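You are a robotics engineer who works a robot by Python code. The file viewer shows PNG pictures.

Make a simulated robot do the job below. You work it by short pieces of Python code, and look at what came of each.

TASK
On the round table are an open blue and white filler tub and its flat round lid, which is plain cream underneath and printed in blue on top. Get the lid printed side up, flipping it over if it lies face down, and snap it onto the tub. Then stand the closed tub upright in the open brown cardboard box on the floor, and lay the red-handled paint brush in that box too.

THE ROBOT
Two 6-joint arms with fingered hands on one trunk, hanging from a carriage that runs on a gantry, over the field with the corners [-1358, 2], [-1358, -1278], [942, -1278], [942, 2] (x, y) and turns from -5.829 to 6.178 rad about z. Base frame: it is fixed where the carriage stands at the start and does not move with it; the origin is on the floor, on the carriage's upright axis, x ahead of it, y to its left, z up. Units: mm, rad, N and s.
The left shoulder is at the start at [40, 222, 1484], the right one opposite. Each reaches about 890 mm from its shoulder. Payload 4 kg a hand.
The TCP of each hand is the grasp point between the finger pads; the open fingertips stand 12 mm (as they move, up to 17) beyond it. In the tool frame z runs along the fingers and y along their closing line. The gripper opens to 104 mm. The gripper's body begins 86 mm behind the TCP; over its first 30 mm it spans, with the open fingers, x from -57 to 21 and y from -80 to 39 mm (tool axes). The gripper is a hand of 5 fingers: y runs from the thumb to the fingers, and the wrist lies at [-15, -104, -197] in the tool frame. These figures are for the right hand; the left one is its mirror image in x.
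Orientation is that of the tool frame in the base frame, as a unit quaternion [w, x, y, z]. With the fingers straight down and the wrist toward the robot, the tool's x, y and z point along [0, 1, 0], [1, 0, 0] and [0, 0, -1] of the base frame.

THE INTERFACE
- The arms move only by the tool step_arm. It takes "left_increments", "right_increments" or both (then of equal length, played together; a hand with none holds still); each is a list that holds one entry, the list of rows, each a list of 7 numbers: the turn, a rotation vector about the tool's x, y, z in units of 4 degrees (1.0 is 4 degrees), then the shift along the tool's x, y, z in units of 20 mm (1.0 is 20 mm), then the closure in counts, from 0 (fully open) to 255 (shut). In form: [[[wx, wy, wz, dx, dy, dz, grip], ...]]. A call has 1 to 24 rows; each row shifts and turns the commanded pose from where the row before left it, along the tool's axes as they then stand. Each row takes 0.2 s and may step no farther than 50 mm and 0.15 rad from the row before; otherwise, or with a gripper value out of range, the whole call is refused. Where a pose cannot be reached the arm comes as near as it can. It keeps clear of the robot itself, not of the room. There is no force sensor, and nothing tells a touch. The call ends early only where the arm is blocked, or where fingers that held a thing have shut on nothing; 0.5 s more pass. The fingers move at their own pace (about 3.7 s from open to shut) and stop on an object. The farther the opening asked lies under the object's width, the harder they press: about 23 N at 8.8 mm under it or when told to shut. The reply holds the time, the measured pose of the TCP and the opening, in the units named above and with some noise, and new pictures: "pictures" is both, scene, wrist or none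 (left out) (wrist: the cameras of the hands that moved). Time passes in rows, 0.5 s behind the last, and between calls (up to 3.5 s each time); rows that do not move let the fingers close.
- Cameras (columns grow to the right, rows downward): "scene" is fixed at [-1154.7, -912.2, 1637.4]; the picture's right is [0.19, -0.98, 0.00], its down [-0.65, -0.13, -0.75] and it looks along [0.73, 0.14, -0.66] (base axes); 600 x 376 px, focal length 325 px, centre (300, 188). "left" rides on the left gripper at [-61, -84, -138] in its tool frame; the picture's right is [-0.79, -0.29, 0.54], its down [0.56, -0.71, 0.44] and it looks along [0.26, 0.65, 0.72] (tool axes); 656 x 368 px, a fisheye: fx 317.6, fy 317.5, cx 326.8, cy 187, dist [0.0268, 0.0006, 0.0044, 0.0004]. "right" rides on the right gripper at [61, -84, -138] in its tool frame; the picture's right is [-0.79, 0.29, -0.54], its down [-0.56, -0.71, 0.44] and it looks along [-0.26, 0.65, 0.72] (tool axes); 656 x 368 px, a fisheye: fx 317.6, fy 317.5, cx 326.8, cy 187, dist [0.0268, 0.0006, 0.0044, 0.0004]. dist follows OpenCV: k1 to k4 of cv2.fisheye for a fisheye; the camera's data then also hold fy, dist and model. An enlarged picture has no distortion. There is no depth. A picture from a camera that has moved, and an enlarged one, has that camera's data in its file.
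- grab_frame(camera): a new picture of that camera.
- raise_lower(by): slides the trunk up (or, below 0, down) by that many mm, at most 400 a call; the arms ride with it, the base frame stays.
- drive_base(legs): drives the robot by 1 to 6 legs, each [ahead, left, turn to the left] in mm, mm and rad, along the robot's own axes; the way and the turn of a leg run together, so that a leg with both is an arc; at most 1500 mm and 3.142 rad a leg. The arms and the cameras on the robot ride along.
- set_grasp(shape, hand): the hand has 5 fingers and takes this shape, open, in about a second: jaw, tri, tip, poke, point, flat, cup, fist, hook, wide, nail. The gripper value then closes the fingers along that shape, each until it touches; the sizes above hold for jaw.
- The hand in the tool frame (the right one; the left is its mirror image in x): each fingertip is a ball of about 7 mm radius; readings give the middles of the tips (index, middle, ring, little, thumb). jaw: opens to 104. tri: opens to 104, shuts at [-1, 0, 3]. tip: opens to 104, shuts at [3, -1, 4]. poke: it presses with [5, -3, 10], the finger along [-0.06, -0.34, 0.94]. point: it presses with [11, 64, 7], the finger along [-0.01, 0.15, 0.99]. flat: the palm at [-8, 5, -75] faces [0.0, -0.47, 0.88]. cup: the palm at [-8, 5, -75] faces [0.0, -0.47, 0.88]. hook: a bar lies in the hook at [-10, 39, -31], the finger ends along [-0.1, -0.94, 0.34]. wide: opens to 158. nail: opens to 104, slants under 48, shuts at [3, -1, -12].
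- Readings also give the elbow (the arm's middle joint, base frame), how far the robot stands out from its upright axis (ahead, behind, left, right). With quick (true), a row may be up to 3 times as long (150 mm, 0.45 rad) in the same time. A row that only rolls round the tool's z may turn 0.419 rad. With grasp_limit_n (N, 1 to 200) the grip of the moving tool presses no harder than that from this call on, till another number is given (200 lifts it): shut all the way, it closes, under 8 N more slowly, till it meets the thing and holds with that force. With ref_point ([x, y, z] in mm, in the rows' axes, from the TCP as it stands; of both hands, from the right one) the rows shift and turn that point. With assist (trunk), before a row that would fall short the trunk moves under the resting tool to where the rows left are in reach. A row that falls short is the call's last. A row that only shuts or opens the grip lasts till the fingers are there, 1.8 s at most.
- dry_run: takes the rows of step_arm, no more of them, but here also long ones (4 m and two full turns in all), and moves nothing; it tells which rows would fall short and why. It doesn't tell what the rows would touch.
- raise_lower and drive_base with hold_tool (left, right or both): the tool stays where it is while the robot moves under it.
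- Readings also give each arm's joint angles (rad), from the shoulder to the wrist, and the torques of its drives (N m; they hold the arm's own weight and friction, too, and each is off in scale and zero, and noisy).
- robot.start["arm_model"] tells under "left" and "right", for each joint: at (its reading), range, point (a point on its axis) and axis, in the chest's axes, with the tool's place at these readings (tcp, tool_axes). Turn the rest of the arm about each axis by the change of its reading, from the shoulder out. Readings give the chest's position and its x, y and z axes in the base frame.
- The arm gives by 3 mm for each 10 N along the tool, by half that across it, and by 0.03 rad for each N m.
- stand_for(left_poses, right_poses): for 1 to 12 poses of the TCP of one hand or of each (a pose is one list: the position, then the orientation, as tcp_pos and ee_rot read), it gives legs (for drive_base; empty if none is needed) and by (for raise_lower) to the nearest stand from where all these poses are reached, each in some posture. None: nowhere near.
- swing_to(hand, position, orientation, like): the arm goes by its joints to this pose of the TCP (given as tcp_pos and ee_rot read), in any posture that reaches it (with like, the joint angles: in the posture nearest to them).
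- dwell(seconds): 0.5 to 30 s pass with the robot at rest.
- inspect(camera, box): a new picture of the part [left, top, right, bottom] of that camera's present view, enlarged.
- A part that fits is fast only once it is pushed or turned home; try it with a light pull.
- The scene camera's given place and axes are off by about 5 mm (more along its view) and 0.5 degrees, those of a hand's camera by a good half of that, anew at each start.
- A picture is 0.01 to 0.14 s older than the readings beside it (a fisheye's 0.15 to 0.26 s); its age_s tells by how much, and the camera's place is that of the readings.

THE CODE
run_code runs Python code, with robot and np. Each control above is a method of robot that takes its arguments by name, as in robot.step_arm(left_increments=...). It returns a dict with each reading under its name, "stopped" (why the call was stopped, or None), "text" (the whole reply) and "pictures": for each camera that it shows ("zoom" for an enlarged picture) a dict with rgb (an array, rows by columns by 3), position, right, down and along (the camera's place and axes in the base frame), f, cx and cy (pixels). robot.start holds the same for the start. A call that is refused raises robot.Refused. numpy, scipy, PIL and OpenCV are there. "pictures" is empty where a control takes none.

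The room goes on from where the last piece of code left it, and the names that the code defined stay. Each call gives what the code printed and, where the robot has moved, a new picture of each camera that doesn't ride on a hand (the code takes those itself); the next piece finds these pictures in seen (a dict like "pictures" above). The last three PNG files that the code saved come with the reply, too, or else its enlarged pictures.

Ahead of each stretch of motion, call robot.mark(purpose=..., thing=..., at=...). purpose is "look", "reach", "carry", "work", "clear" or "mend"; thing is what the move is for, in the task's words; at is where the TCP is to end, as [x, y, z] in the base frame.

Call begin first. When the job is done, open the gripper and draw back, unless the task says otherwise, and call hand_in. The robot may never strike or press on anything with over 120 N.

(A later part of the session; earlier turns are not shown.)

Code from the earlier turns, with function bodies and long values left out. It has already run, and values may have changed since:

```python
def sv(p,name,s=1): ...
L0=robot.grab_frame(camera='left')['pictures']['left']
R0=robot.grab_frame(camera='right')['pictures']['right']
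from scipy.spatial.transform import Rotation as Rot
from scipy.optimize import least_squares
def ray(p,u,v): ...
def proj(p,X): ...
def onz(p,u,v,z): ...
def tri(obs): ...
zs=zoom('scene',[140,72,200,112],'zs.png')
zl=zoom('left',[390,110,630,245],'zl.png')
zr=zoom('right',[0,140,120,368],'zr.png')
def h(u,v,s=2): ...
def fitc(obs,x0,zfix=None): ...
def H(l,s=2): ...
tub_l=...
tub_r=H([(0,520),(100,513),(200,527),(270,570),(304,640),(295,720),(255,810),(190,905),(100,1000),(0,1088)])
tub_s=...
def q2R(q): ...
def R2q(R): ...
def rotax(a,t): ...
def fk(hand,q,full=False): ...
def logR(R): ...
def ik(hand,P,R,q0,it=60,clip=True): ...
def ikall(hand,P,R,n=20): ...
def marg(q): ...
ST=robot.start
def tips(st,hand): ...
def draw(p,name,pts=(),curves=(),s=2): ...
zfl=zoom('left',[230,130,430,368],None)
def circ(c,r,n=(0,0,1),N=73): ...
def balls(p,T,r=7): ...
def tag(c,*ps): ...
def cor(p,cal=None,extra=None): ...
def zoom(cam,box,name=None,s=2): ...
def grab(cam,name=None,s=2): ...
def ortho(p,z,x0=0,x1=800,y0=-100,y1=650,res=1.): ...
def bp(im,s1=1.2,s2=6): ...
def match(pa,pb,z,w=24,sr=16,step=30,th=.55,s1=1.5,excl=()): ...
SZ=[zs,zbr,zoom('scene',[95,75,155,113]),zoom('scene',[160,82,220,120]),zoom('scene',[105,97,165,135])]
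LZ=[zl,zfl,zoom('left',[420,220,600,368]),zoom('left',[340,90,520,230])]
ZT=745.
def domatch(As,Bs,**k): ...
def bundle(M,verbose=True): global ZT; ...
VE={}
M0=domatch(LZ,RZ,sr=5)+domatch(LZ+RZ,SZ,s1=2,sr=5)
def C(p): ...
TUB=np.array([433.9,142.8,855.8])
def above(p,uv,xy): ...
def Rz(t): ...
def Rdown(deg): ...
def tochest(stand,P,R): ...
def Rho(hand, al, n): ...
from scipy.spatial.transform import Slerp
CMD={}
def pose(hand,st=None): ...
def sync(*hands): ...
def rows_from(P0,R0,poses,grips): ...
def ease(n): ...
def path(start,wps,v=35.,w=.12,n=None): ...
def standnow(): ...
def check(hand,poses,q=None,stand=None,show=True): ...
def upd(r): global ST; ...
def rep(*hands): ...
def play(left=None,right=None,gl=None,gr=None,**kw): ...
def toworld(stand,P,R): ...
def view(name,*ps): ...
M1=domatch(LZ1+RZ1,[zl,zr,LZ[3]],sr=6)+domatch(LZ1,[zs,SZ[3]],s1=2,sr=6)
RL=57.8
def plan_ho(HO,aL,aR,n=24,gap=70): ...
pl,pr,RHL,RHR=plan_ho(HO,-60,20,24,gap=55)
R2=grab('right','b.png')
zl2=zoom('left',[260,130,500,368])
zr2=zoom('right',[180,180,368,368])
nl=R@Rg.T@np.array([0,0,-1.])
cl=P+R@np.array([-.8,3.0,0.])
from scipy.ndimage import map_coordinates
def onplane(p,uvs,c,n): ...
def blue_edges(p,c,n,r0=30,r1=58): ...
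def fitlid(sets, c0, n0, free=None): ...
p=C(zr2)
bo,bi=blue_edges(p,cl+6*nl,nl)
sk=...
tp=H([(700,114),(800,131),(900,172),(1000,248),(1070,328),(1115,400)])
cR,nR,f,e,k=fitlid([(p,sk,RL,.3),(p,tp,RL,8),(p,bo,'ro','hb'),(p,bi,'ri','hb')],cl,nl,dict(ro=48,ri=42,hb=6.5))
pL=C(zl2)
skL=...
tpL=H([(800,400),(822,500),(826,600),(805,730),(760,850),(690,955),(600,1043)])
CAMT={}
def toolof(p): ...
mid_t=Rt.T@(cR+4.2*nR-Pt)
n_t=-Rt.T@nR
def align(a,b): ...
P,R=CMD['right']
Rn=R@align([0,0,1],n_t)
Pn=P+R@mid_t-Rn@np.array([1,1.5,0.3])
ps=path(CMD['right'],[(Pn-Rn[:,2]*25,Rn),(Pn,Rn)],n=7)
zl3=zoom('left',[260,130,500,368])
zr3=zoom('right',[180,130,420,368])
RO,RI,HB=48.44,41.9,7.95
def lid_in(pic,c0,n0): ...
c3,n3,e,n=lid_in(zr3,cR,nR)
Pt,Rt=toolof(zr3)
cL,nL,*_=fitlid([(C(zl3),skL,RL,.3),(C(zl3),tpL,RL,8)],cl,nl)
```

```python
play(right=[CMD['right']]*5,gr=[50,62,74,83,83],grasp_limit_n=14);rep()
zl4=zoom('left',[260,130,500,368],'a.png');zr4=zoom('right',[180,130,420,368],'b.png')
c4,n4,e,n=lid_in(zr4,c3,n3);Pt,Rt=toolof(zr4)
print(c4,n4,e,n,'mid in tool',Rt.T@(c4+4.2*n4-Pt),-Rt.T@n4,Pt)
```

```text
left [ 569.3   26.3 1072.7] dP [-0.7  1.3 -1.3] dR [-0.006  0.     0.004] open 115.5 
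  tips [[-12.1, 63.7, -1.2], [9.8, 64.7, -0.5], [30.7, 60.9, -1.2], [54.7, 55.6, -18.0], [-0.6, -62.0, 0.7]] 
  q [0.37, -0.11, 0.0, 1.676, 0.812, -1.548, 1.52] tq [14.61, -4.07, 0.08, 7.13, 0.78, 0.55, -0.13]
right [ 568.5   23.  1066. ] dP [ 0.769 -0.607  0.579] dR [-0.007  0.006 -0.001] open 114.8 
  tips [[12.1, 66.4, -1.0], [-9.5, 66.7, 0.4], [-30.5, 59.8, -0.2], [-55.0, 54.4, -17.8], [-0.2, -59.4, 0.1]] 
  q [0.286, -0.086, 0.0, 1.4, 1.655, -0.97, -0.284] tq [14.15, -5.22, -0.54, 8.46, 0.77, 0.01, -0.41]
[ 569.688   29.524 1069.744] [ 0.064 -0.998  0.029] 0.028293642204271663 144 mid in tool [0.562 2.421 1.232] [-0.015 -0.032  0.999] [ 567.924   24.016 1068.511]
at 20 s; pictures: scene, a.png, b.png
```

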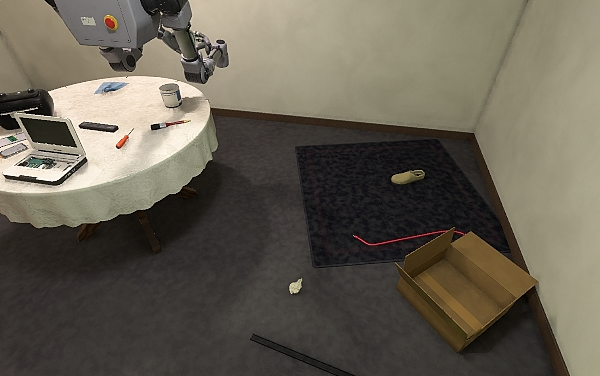

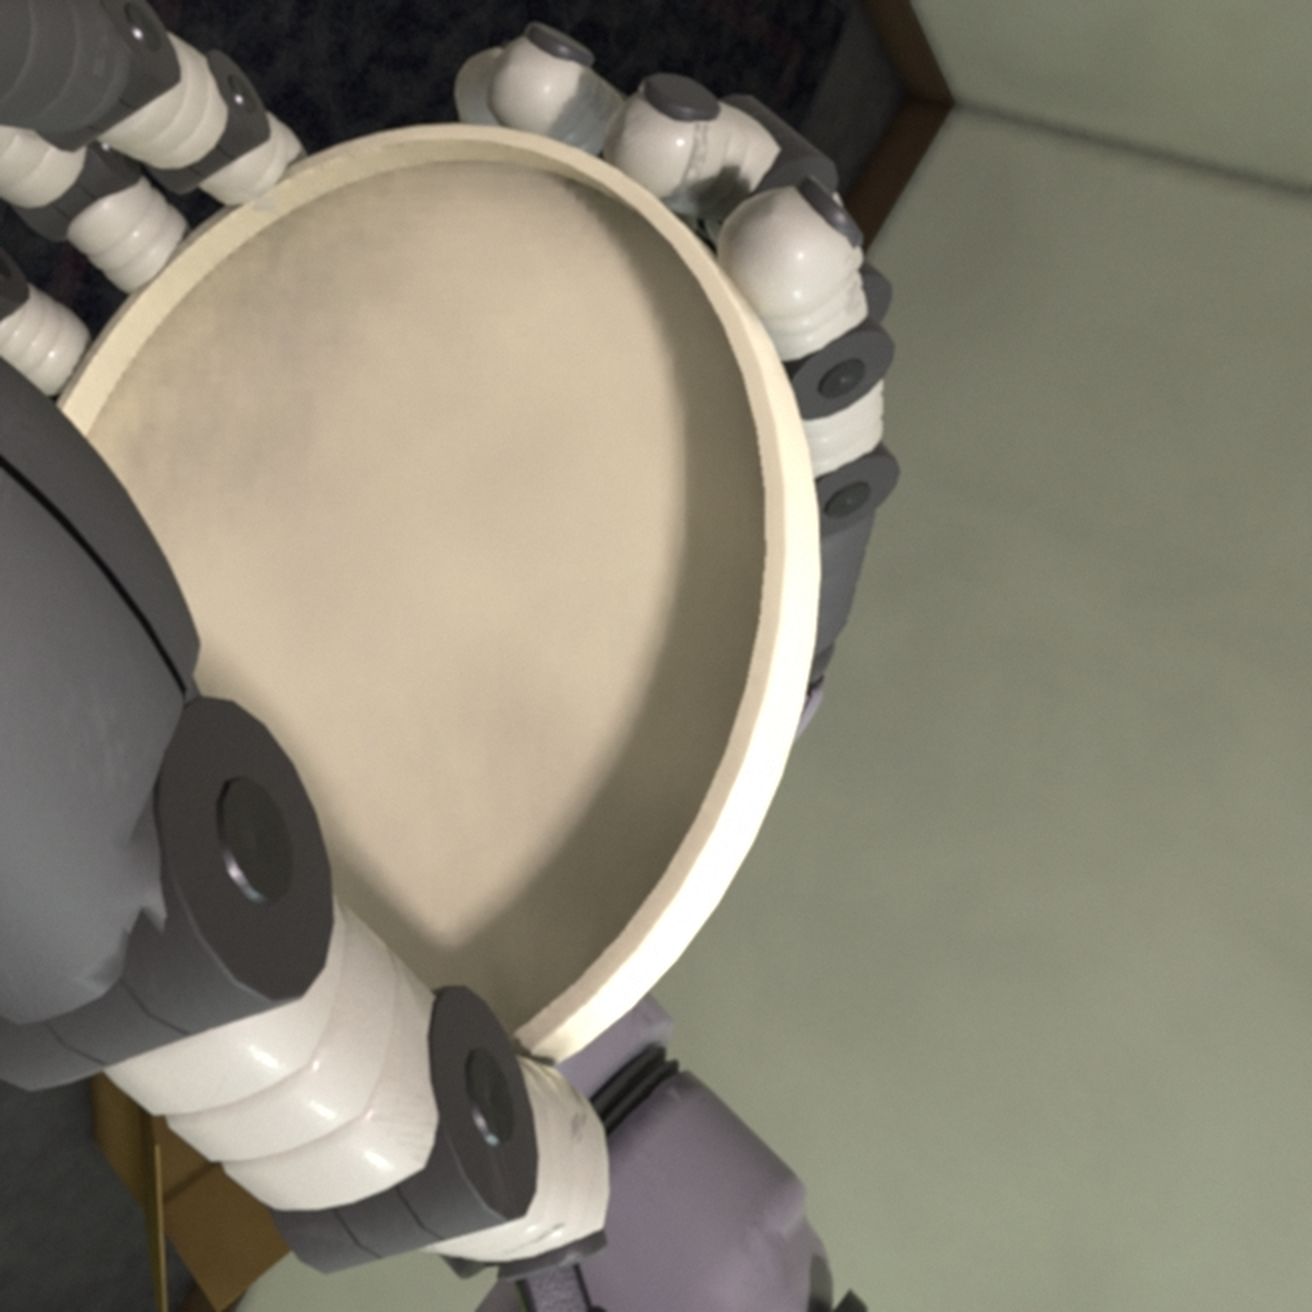

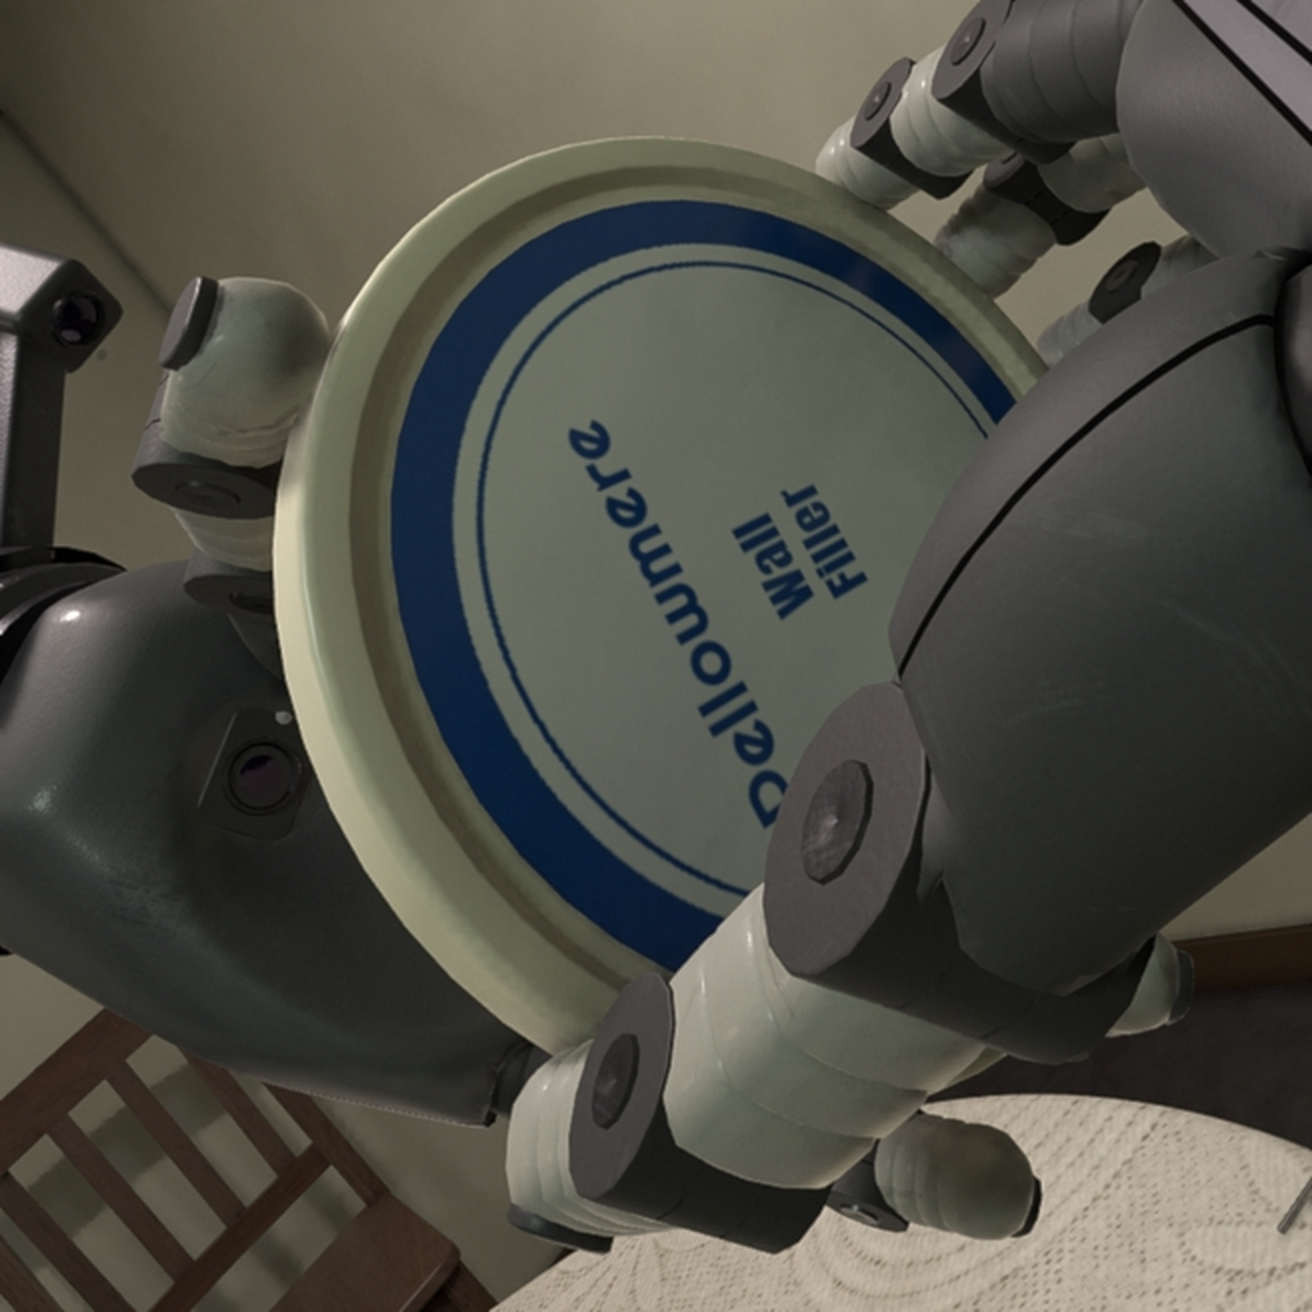

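```python
def camat(hand,P,R):
    t,B=CAMT[hand];p=dict(L0 if hand=='left' else R0);p['position']=P+R@t;p['right'],p['down'],p['along']=(R@B).T;p.pop('view',None);return p
stn=standnow();st2=[-30,-50,1394,.8]
PT,RT=tochest(st2,TUB,Rdown(46+15));print(PT)
sl=Slerp([0,1],Rot.from_matrix([RHL,Rdown(30)]))
for fr in (0,.3,.5,.6,.7):
    Pl=np.array([500,220,-320.]);Rl=sl(fr).as_matrix()
    print(fr,proj(camat('left',Pl,Rl),PT),ik('left',Pl,Rl,ST['left_joint angles']))
Pw,Rw=toworld(stn,PT+[0,0,110],RT)
Pr,Rr=CMD['right']
pr=path(CMD['right'],[(Pr+[0,-35,0],Rr),(Pw,Rw)],n=18);qs=check('right',pr)
print(ik('right',PT,RT,qs[-1]),toworld(st2,fk('right',ik('right',PT,RT,qs[-1])[0],True)[2][3],np.eye(3))[0])
```

```text
[ 461.508 -198.456 -538.2  ]
0 [[361.072 275.388]] (array([ 0.158,  0.562,  0.   ,  1.83 ,  1.465, -1.375,  1.539]), 0.0)
0.3 [[467.626 315.996]] (array([ 0.259,  0.389,  0.   ,  1.977,  0.959, -1.721,  1.431]), 0.0)
0.5 [[547.056 331.804]] (array([ 0.328,  0.165,  0.   ,  2.022,  0.499, -1.942,  1.153]), 0.0)
0.6 [[590.154 335.294]] (array([ 0.352,  0.037,  0.   ,  2.02 ,  0.225, -1.984,  0.949]), 0.0)
0.7 [[636.163 335.022]] (array([ 0.362, -0.086,  0.   ,  2.007, -0.046, -1.959,  0.738]), 0.0)
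right rows 18 err 0 margin 0.21 max dq 0.13 end [ 0.023 -0.192  0.     2.042 -0.001 -1.445 -0.322]
(array([-0.046, -0.14 ,  0.   ,  1.757,  0.055, -1.091, -0.326]), 0.0) [ 133.585 -132.803 1052.206]
at 20 s; pictures: none, as the robot has not moved
```

```python
Pl=np.array([470,190,-310.]);Rl=Slerp([0,1],Rot.from_matrix([RHL,Rdown(0)]))(.35).as_matrix()
q,e=ik('left',Pl,Rl,ST['left_joint angles']);print(q,e,proj(camat('left',Pl,Rl),PT))
print([toworld(st2,x,np.eye(3))[0] for x in fk('left',q,True)[2][3:]])
Plw,Rlw=toworld(stn,Pl,Rl)
robot.mark(purpose='clear',thing='lid',at=Plw.tolist())
P,R=CMD['left']
pl=[(P,R)]*3+path((P,R),[(P-R[:,2]*50,R),(Plw,Rlw)],n=10);check('left',pl)
play(left=pl,gl=[62,46,34]+[34]*10);rep()
zr5=zoom('right',[180,130,420,368],'b.png');L5=grab('left','a.png')
c5,n5,e,n=lid_in(zr5,c4,n4);Pt,Rt=toolof(zr5)
print(c5,n5,e,n,'mid in tool',Rt.T@(c5+4.2*n5-Pt),-Rt.T@n5,Pt)
```

```text
[ 0.22   0.334  0.     2.093  0.943 -1.77   1.266] 0.0 [[477.449 273.839]]
[array([-172.931,  284.81 , 1083.349]), array([-102.292,  346.627, 1126.693]), array([  17.431,  491.131, 1239.815]), array([  50.502,  481.496, 1196.963])]
left rows 13 err 0 margin 0.24 max dq 0.08 end [ 0.22   0.334  0.     2.093  0.943 -1.77   1.266]
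left [ 468.6  189.4 1083.1] dP [-1.3  1.  -1. ] dR [-0.005 -0.001 -0.003] open 136.3 
  tips [[-13.2, 75.0, -6.9], [10.2, 75.5, -7.0], [32.2, 75.3, -10.5], [58.0, 69.1, -28.4], [0.8, -76.6, -6.6]] 
  q [0.211, 0.335, 0.0, 2.101, 0.939, -1.766, 1.271] tq [11.45, 4.43, 0.09, 5.88, -0.1, 0.88, -0.12]
right [ 569.3   24.2 1067.2] dP [1.569 0.593 1.779] dR [-0.004  0.004 -0.001] open 113.6 
  tips [[12.1, 66.4, -1.0], [-9.5, 66.7, 0.4], [-30.5, 59.8, -0.2], [-55.0, 54.4, -17.8], [1.5, -59.5, 0.7]] 
  q [0.288, -0.086, 0.0, 1.398, 1.655, -0.97, -0.286] tq [14.22, -4.38, -0.53, 8.01, 0.98, 0.01, -0.28]
[ 571.97    31.446 1068.957] [ 0.047 -0.997  0.055] 0.04249026456650995 142 mid in tool [0.588 3.533 1.946] [-0.045 -0.024  0.999] [ 569.135   25.179 1067.428]
at 24 s; pictures: scene, b.png, a.png
```

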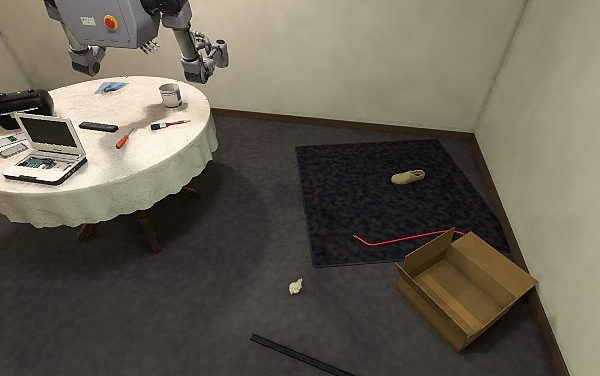

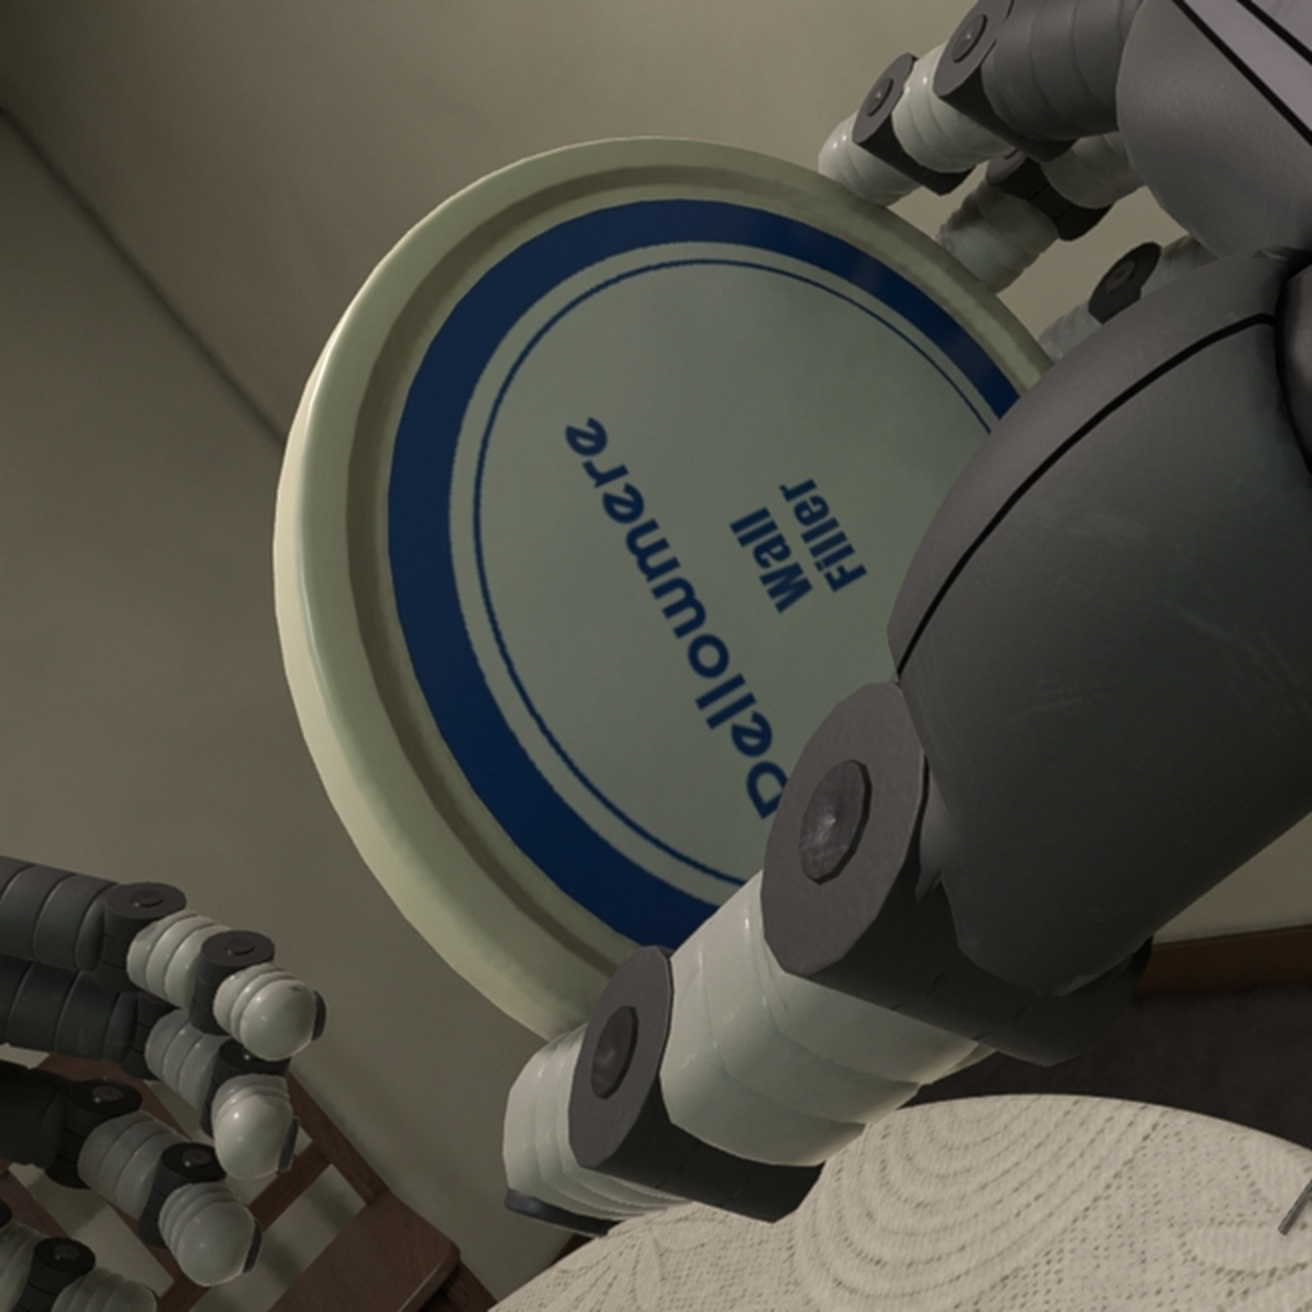

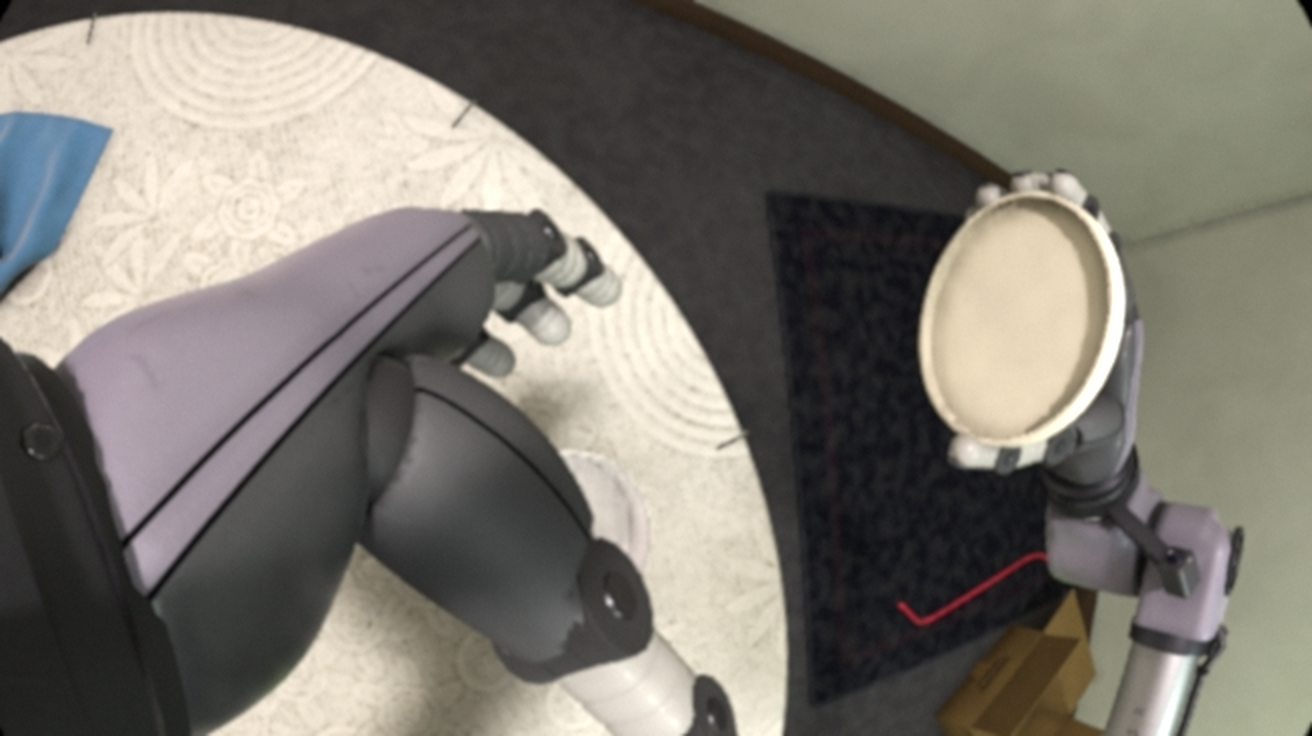

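```python
stn=standnow();st2=[-30,-30,1394,.82]
LT=Rt.T@(c5-Pt);NT=-Rt.T@n5      # lid's lower edge centre and down-normal in the right tool frame
YAW=47+15
Rplace=Rdown(YAW)@align(NT,[0,0,1])
Pabove=TUB+[0,0,70]-Rplace@LT
Pw,Rw=toworld(stn,*tochest(st2,Pabove,Rplace))
sync('right');Pr,Rr=CMD['right']
pr=path(CMD['right'],[(Pw,Rw)],n=18);check('right',pr)
d=robot.dry_run(right_increments=[rows_from(*CMD['right'],pr,[83]*len(pr))])['text'];print(d,Pw)
if 'every row is in reach' in d:
    robot.mark(purpose='carry',thing='lid',at=(TUB+[0,0,2]).tolist())
    play(right=pr);rep('right')
    x,y,hd=ST['robot x, y, heading'];print(x,y,hd)
    dl=Rz(-hd)@[st2[0]-stn[0],st2[1]-stn[1],0]
    r=upd(robot.drive_base(legs=[[float(dl[0]),float(dl[1]),st2[3]-hd]]));print(r['text']);sync()
    L6=grab('left','a.png');R6=grab('right','b.png');zs6=zoom('scene',[140,62,210,112],'c.png')
```

```text
right rows 18 err 0 margin 0.32 max dq 0.1 end [-0.09  -0.044  0.     2.05   0.169 -1.323 -0.253]
every row is in reach
right fingertips at the last pose, as now bent (base frame): [[500.0, -196.0, 935.0], [505.0, -218.0, 933.0], [504.0, -240.0, 932.0], [505.0, -265.0, 949.0], [381.0, -240.0, 929.0]] [ 439.442 -224.467  931.932]
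right [ 438.6 -224.7  931.2] dP [-0.842 -0.233 -0.732] dR [ 0.001  0.001 -0.006] open 112.4 
  tips [[12.2, 65.3, 0.8], [-10.4, 64.9, -0.4], [-30.5, 59.8, -0.2], [-55.0, 54.4, -17.8], [-1.1, -61.1, 0.3]] 
  q [-0.091, -0.038, 0.0, 2.051, 0.178, -1.323, -0.255] tq [7.2, -1.59, -0.5, 7.23, -0.68, 0.83, -0.33]
1.1 -3.6 -0.0
time_s: 31.0
left_tcp_pos: [170.8, 431.3, 1082.3]
left_ee_rot: [0.307, 0.077, 0.863, -0.394]
left_opening: 136.3
left_shape: wide
left_fingertips: [[-13.2, 75.0, -6.9], [10.2, 75.5, -7.0], [32.2, 75.3, -10.5], [58.0, 69.1, -28.4], [0.8, -76.6, -6.6]]
left_joint angles: [0.213, 0.335, 0.0, 2.098, 0.941, -1.766, 1.271]
left_joint torques: [11.25, 3.53, 0.2, 5.96, -0.2, 0.74, -0.13]
left_elbow: [-160.8, 292.8, 1084.4]
right_tcp_pos: [449.8, 122.6, 933.2]
right_ee_rot: [-0.018, 0.247, 0.969, 0.017]
right_opening: 112.9
right_shape: wide
right_fingertips: [[12.2, 65.3, 0.8], [-10.4, 64.9, -0.4], [-30.5, 59.8, -0.2], [-55.0, 54.4, -17.8], [0.0, -61.2, -0.1]]
right_joint angles: [-0.093, -0.038, 0.0, 2.053, 0.176, -1.323, -0.253]
right_joint torques: [7.6, -1.2, 0.01, 7.49, -0.49, 0.73, -0.25]
right_elbow: [162.3, -157.8, 1049.0]
trunk travel left (down, up): [-647.0, 153.0]
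robot x, y, heading: [-14.5, -40.8, 0.803]
stands out: [547.0, 94.0, 401.0, 318.0]
chest position: [-14.8, -37.4, 1394.1]
chest axes: [[0.6939, 0.7201, 0.0001], [-0.7201, 0.6939, 0.0], [-0.0001, 0.0, 1.0]]
at 31 s; pictures: scene, a.png, b.png, c.png
```

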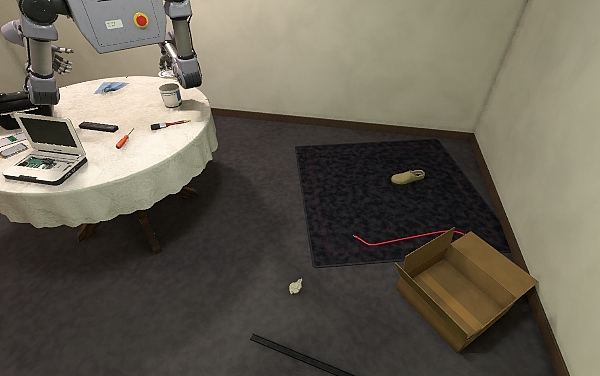

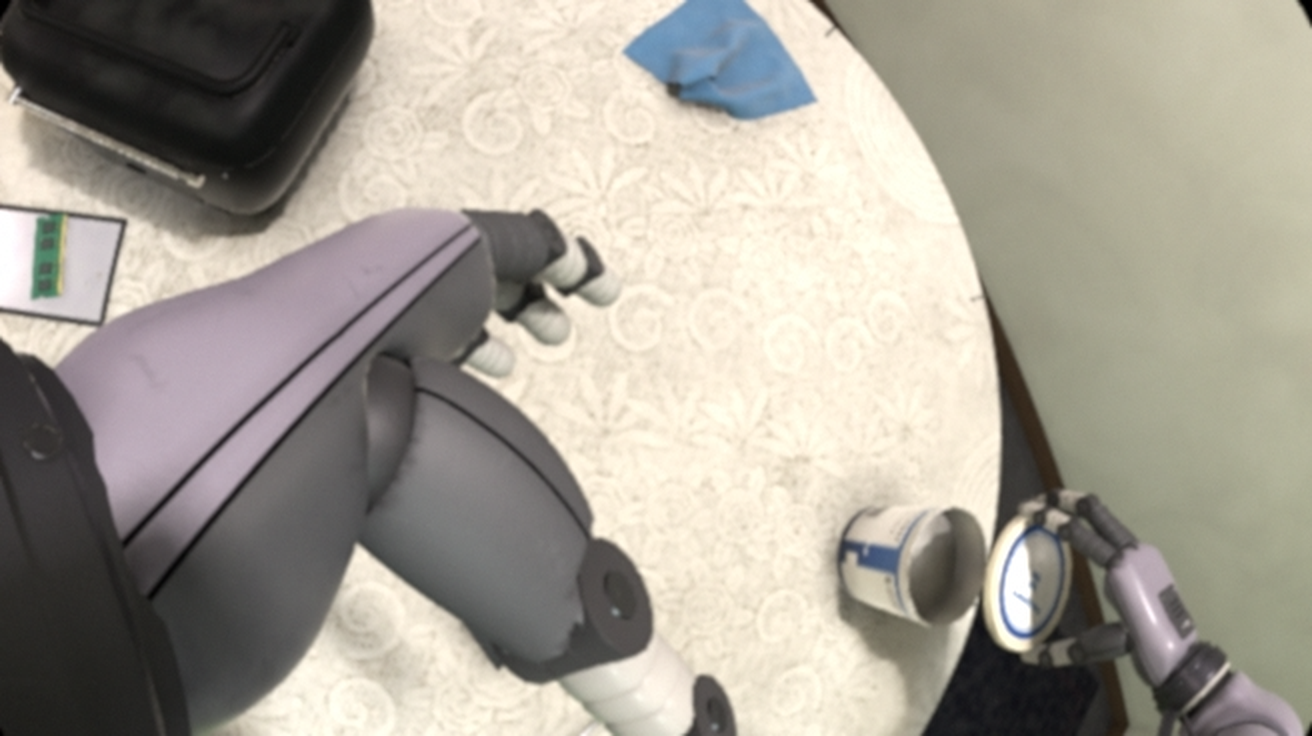

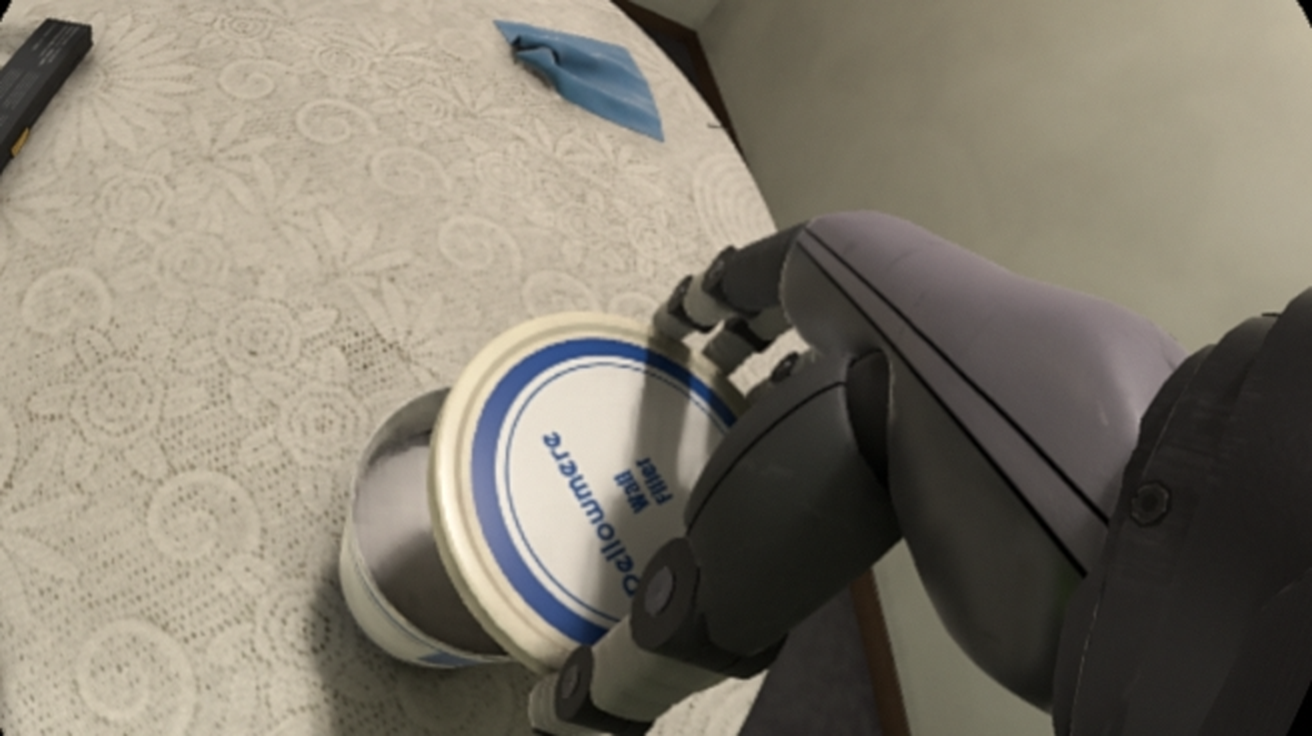

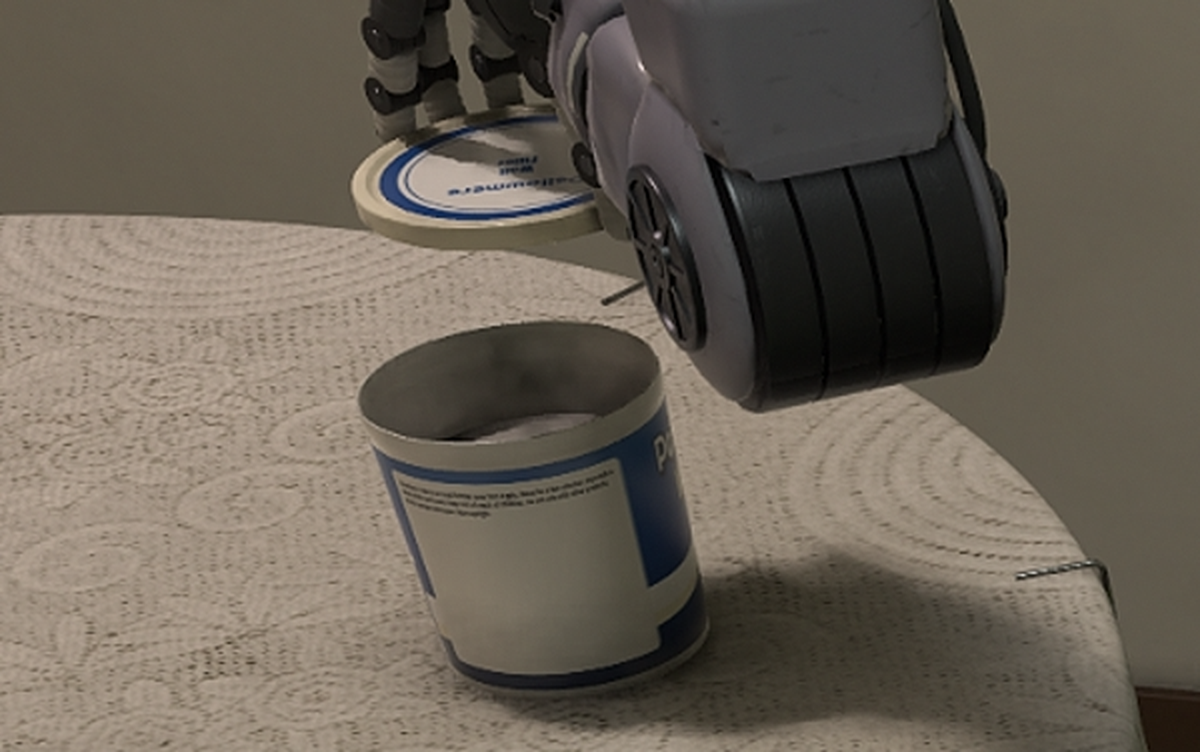

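```python
RZ6=view('R6',zoom('right',[160,130,400,368]),zoom('right',[0,120,220,368]),zoom('right',[120,20,380,220]))
LZ6=view('L6',zoom('left',[410,220,560,360]),zoom('left',[300,120,510,368]))
M6=domatch(RZ6,[zl,zfl,LZ[2],SZ[2],SZ[4]],sr=6,s1=1.8,step=40)+domatch(LZ6,[zl,zfl,zr],sr=6,s1=1.8,step=40)
bundle(M0+M1+M6)
print('tub',*fitc([(C(zl),tub_l),(C(zr),tub_r),(C(zs),tub_s)],[450,100,850,55]))
P,R=pose('right')
c6,n6,e,n=lid_in(RZ6[0],P+R@LT,-R@NT);Pt,Rt=toolof(RZ6[0]);print(c6,n6,e,n,Rt.T@(c6-Pt),-Rt.T@n6,LT,NT)
print(lid_in(LZ6[0],c6,n6))
cv=[circ(TUB,54.4),circ(c6,RL,n6),circ(c6+8*n6,RL,n6)]
draw(C(RZ6[0]),'a.png',[],cv);draw(C(LZ6[0]),'b.png',[],cv);draw(C(zs6),'c.png',[],cv)
```

```text
n 681 rms 0.2593299978330991 0.06888803745417249 tips 0.7851137352978731 ZT 748.714203019803 0.5704905807861199
[[ 3.892 -3.374 -0.118  5.525  1.439 -1.269]
 [ 4.794 -0.213  0.579 -2.573  0.948  0.897]
 [ 0.981  1.518 -4.631  5.286  0.818  1.829]]
[[2.578 1.288 2.039 0.358 1.011 0.846]
 [0.448 0.463 0.686 1.451 1.355 1.435]
 [0.427 0.47  0.68  1.445 1.422 1.502]]
['L0', 'L1', 'L6', 'R0', 'R1', 'R6'] [[-0.122  0.032  0.118  0.114 -0.306  0.464]
 [ 0.125 -0.518 -0.395  0.792  0.249 -0.269]
 [-0.406  0.135  0.012 -0.86  -0.629 -0.002]
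 [-0.322 -0.394 -0.282  0.765 -0.774  1.253]
 [-0.146 -0.221 -0.34   0.395 -0.678  0.427]
 [-0.5   -0.218  0.359  0.715  0.297 -1.686]]
tub [434.333 142.803 855.609  54.316] [-0.  -0.2 -0.2 -0.6  0.3  0.1  0.  -0.4 -0.1  0.4  0.4  0.4  0.2  0.3  0.3 -0.2  0.5  0.6  0.3 -0.3 -0.2 -0.   0.3  0.7  0.1 -0.5 -0.   0.2 -0.5 -0.6 -0.4
  0.3  0.1  1.  -0.6 -0.8 -0.8 -0.1]
[449.513 126.186 925.012] [-0.009  0.012  1.   ] 0.028629769607032785 96 [0.817 2.557 6.868] [-0.061 -0.031  0.998] [0.399 3.432 6.141] [-0.045 -0.024  0.999]
(array([450.251, 125.369, 923.976]), array([0.003, 0.011, 1.   ]), np.float64(0.18328156217098623), 68)
at 31 s; pictures: a.png, b.png, c.png
```

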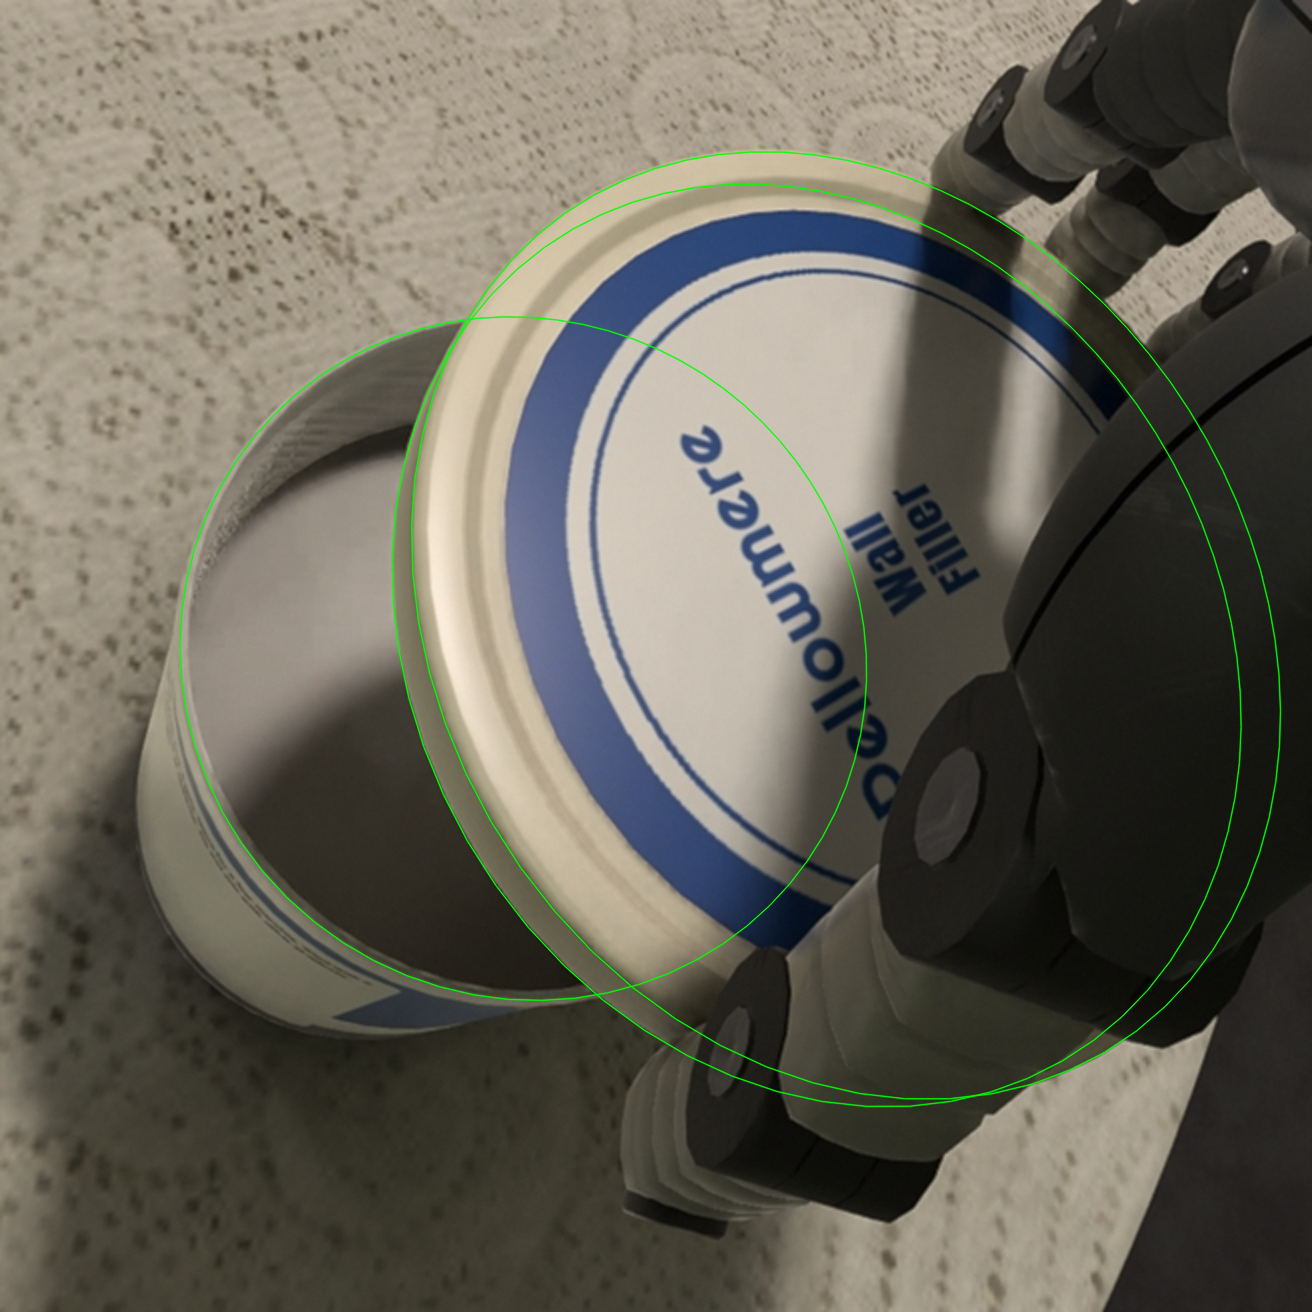

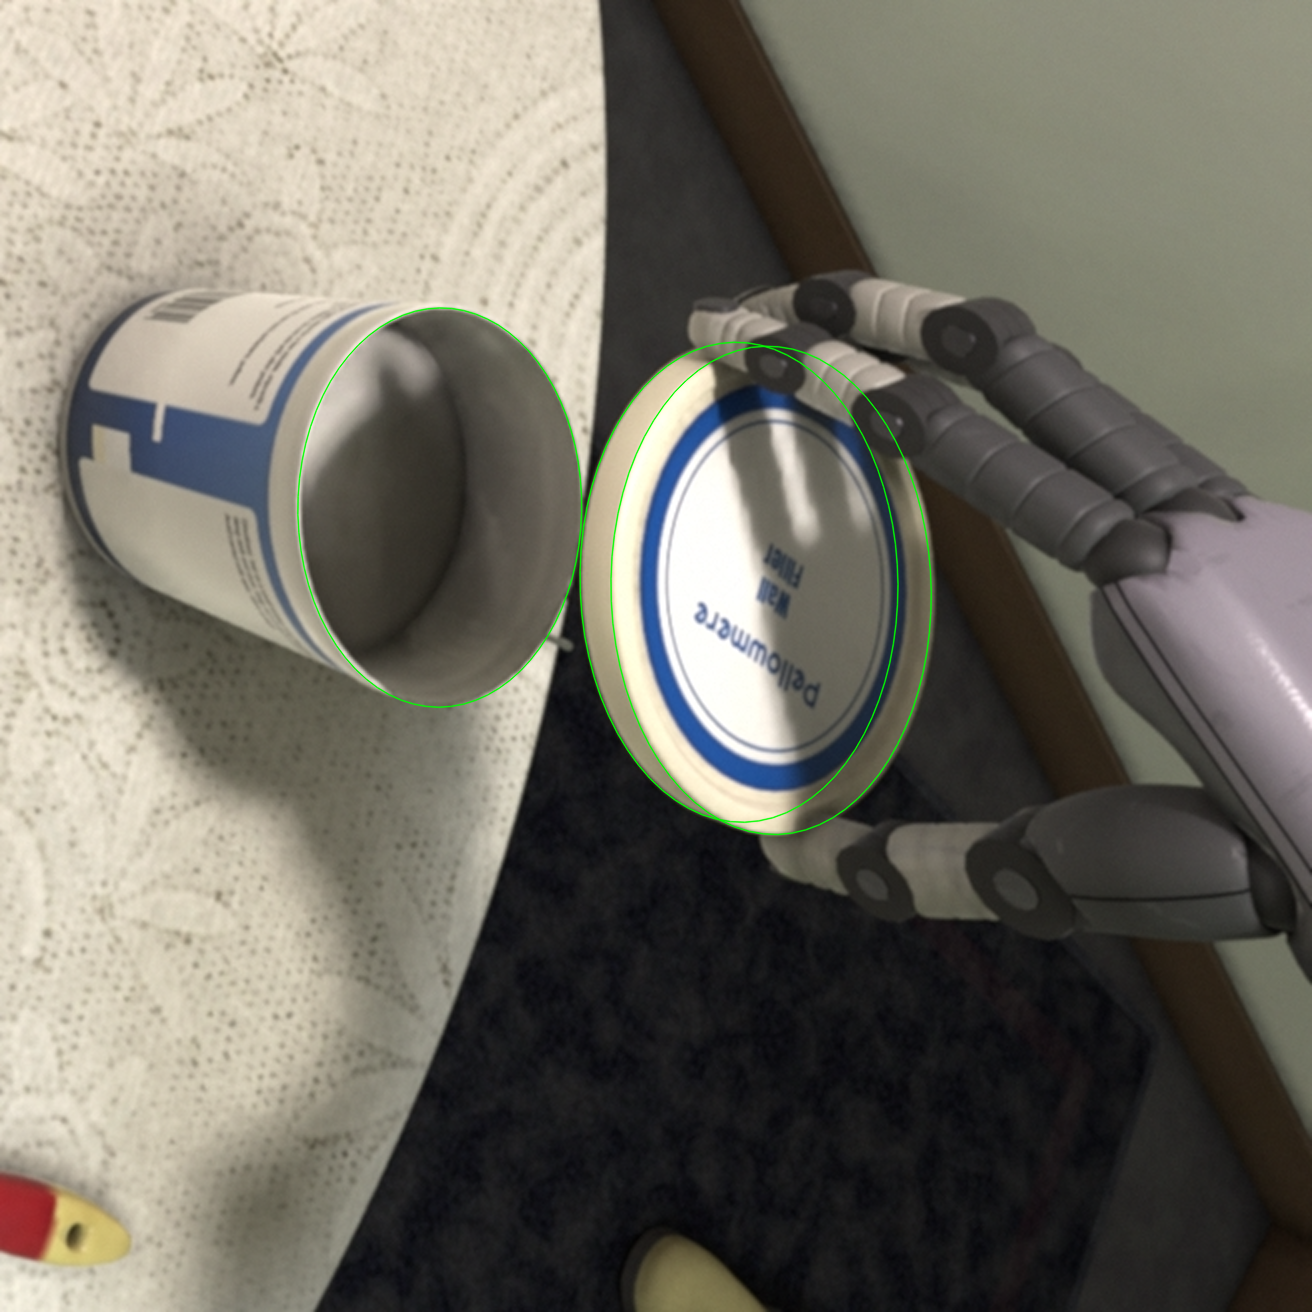

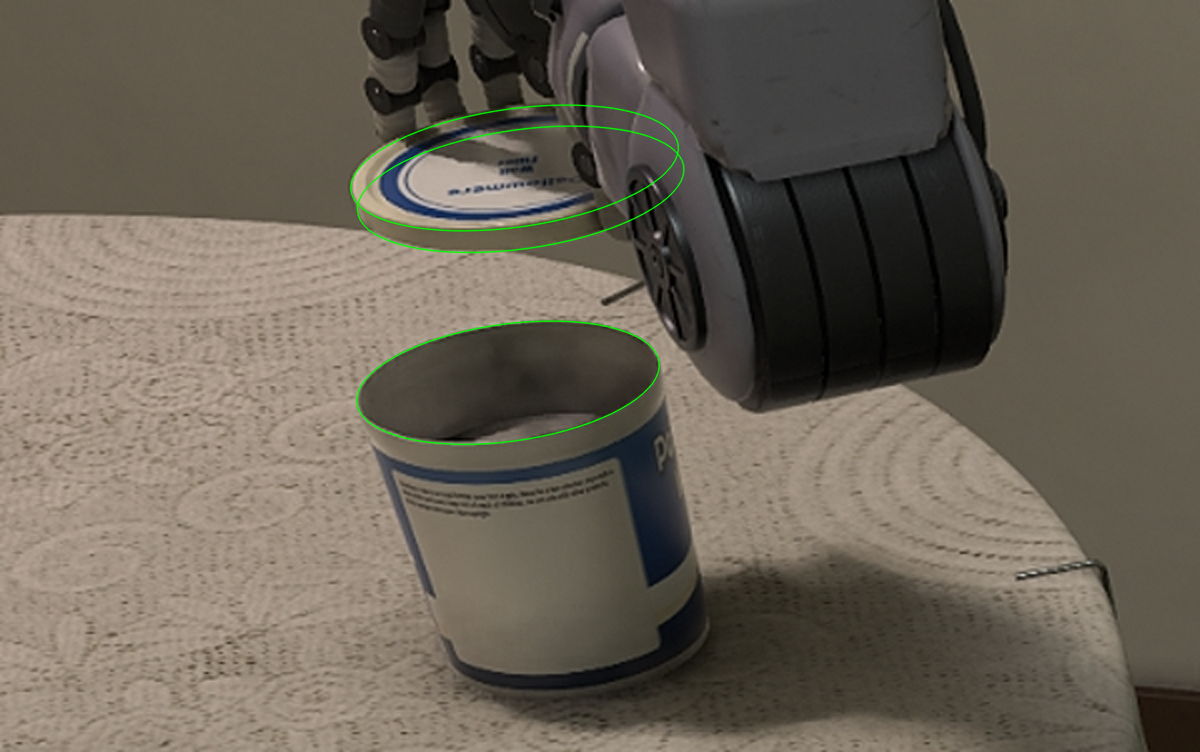

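```python
TUB=np.array([434.3,142.8,855.6])
cm=np.array([449.9,126.0,924.8]);nm=np.array([-.006,.012,1]);nm/=np.linalg.norm(nm)
def lid_to(c,n,ct):
    P,R=CMD['right'];A=align(n,[0,0,1]);return np.array(ct)+A@(P-c),A@R
Pn,Rn=lid_to(cm,nm,TUB+[0,0,6])
pr=path(CMD['right'],[(Pn+[0,0,22],Rn),(Pn,Rn)],n=8);check('right',pr)
play(right=pr);rep('right')
def reg(pics,name,refs,hold=False):
    # pose of one view from the cloth, the mounts held fixed
    view(name,*pics);VE[name]=np.zeros(6)
    M=domatch(pics,refs,sr=6,s1=1.8,step=40)
    def res(x):
        e=x*[1,1,1,.001,.001,.001];cs={id(p):cor(p,None,e) for p in pics}
        r=[(onz(cs[id(m[0])],*m[1],ZT)-t)[:2]/.5 for m,t in zip(M,T)]
        return np.r_[np.ravel(r),x/[1.2,1.2,1.2,3,3,3]]
    T=[onz(C(m[2]),*m[3],ZT) for m in M]
    s=least_squares(res,np.zeros(6),loss='soft_l1');VE[name]=s.x*[1,1,1,.001,.001,.001];print(name,len(M),s.x)
NV=[6]
def measure(cg,drawit=True):
    NV[0]+=1;k=NV[0]
    Rz_=[zoom('right',[160,130,400,368]),zoom('right',[0,120,220,368]),zoom('right',[120,20,380,220])]
    Lz_=[zoom('left',[410,230,530,340]),zoom('left',[300,120,510,368])];s=zoom('scene',[146,72,202,110])
    reg(Rz_,'R%d'%k,RZ6[1:]+[zl]);reg(Lz_,'L%d'%k,LZ6[1:])
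    a=lid_in(Rz_[0],np.array(cg,float),np.array([0,0,1.]));print('R: lid-tub',a[0]-TUB,a[1:])
    Pt,Rt=toolof(Rz_[0]);print('   in tool',Rt.T@(a[0]-Pt),-Rt.T@a[1],'tcp',Pt)
    try:
        b=lid_in(Lz_[0],a[0],a[1]);print('L: lid-tub',b[0]-TUB,b[1:])
    except Exception as ex: b=None;print(ex)
    cv=[circ(TUB-[0,0,14],53.7),circ(a[0],RL,a[1])] if drawit else []
    draw(C(Rz_[0]),'a.png',[],cv);draw(C(Lz_[0]),'b.png',[],cv);draw(C(s),'c.png',[],cv)
    return a,b,Rz_,Lz_,s
m7=measure(TUB+[0,0,6])
```

```text
right rows 8 err 0 margin 0.29 max dq 0.03 end [-0.121 -0.104  0.     1.878  0.149 -1.123 -0.317]
right [435.5 140.6 870. ] dP [1.25  1.301 0.041] dR [-0.001 -0.003  0.002] open 113.5 
  tips [[12.2, 65.3, 0.8], [-10.4, 64.9, -0.4], [-30.5, 59.8, -0.2], [-55.0, 54.4, -17.8], [1.1, -61.3, -0.2]] 
  q [-0.117, -0.103, 0.0, 1.873, 0.145, -1.121, -0.316] tq [7.17, -2.39, -0.48, 7.84, -0.68, 0.7, -0.14]
R7 130 [ 0.386  0.193  0.392 -0.902  1.713 -0.182]
L7 82 [ 0.23  -0.225  0.284 -1.558 -0.566  1.298]
R: lid-tub [0.217 0.037 7.176] (array([-0.006,  0.004,  1.   ]), np.float64(0.04745480620804088), 98)
   in tool [-0.335  2.249  6.434] [-0.062 -0.033  0.998] tcp [433.356 140.675 869.143]
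L: lid-tub [ 0.388 -0.04   7.212] (array([-0.005,  0.005,  1.   ]), np.float64(0.15062391518497975), 164)
at 33 s; pictures: scene, a.png, b.png, c.png
```

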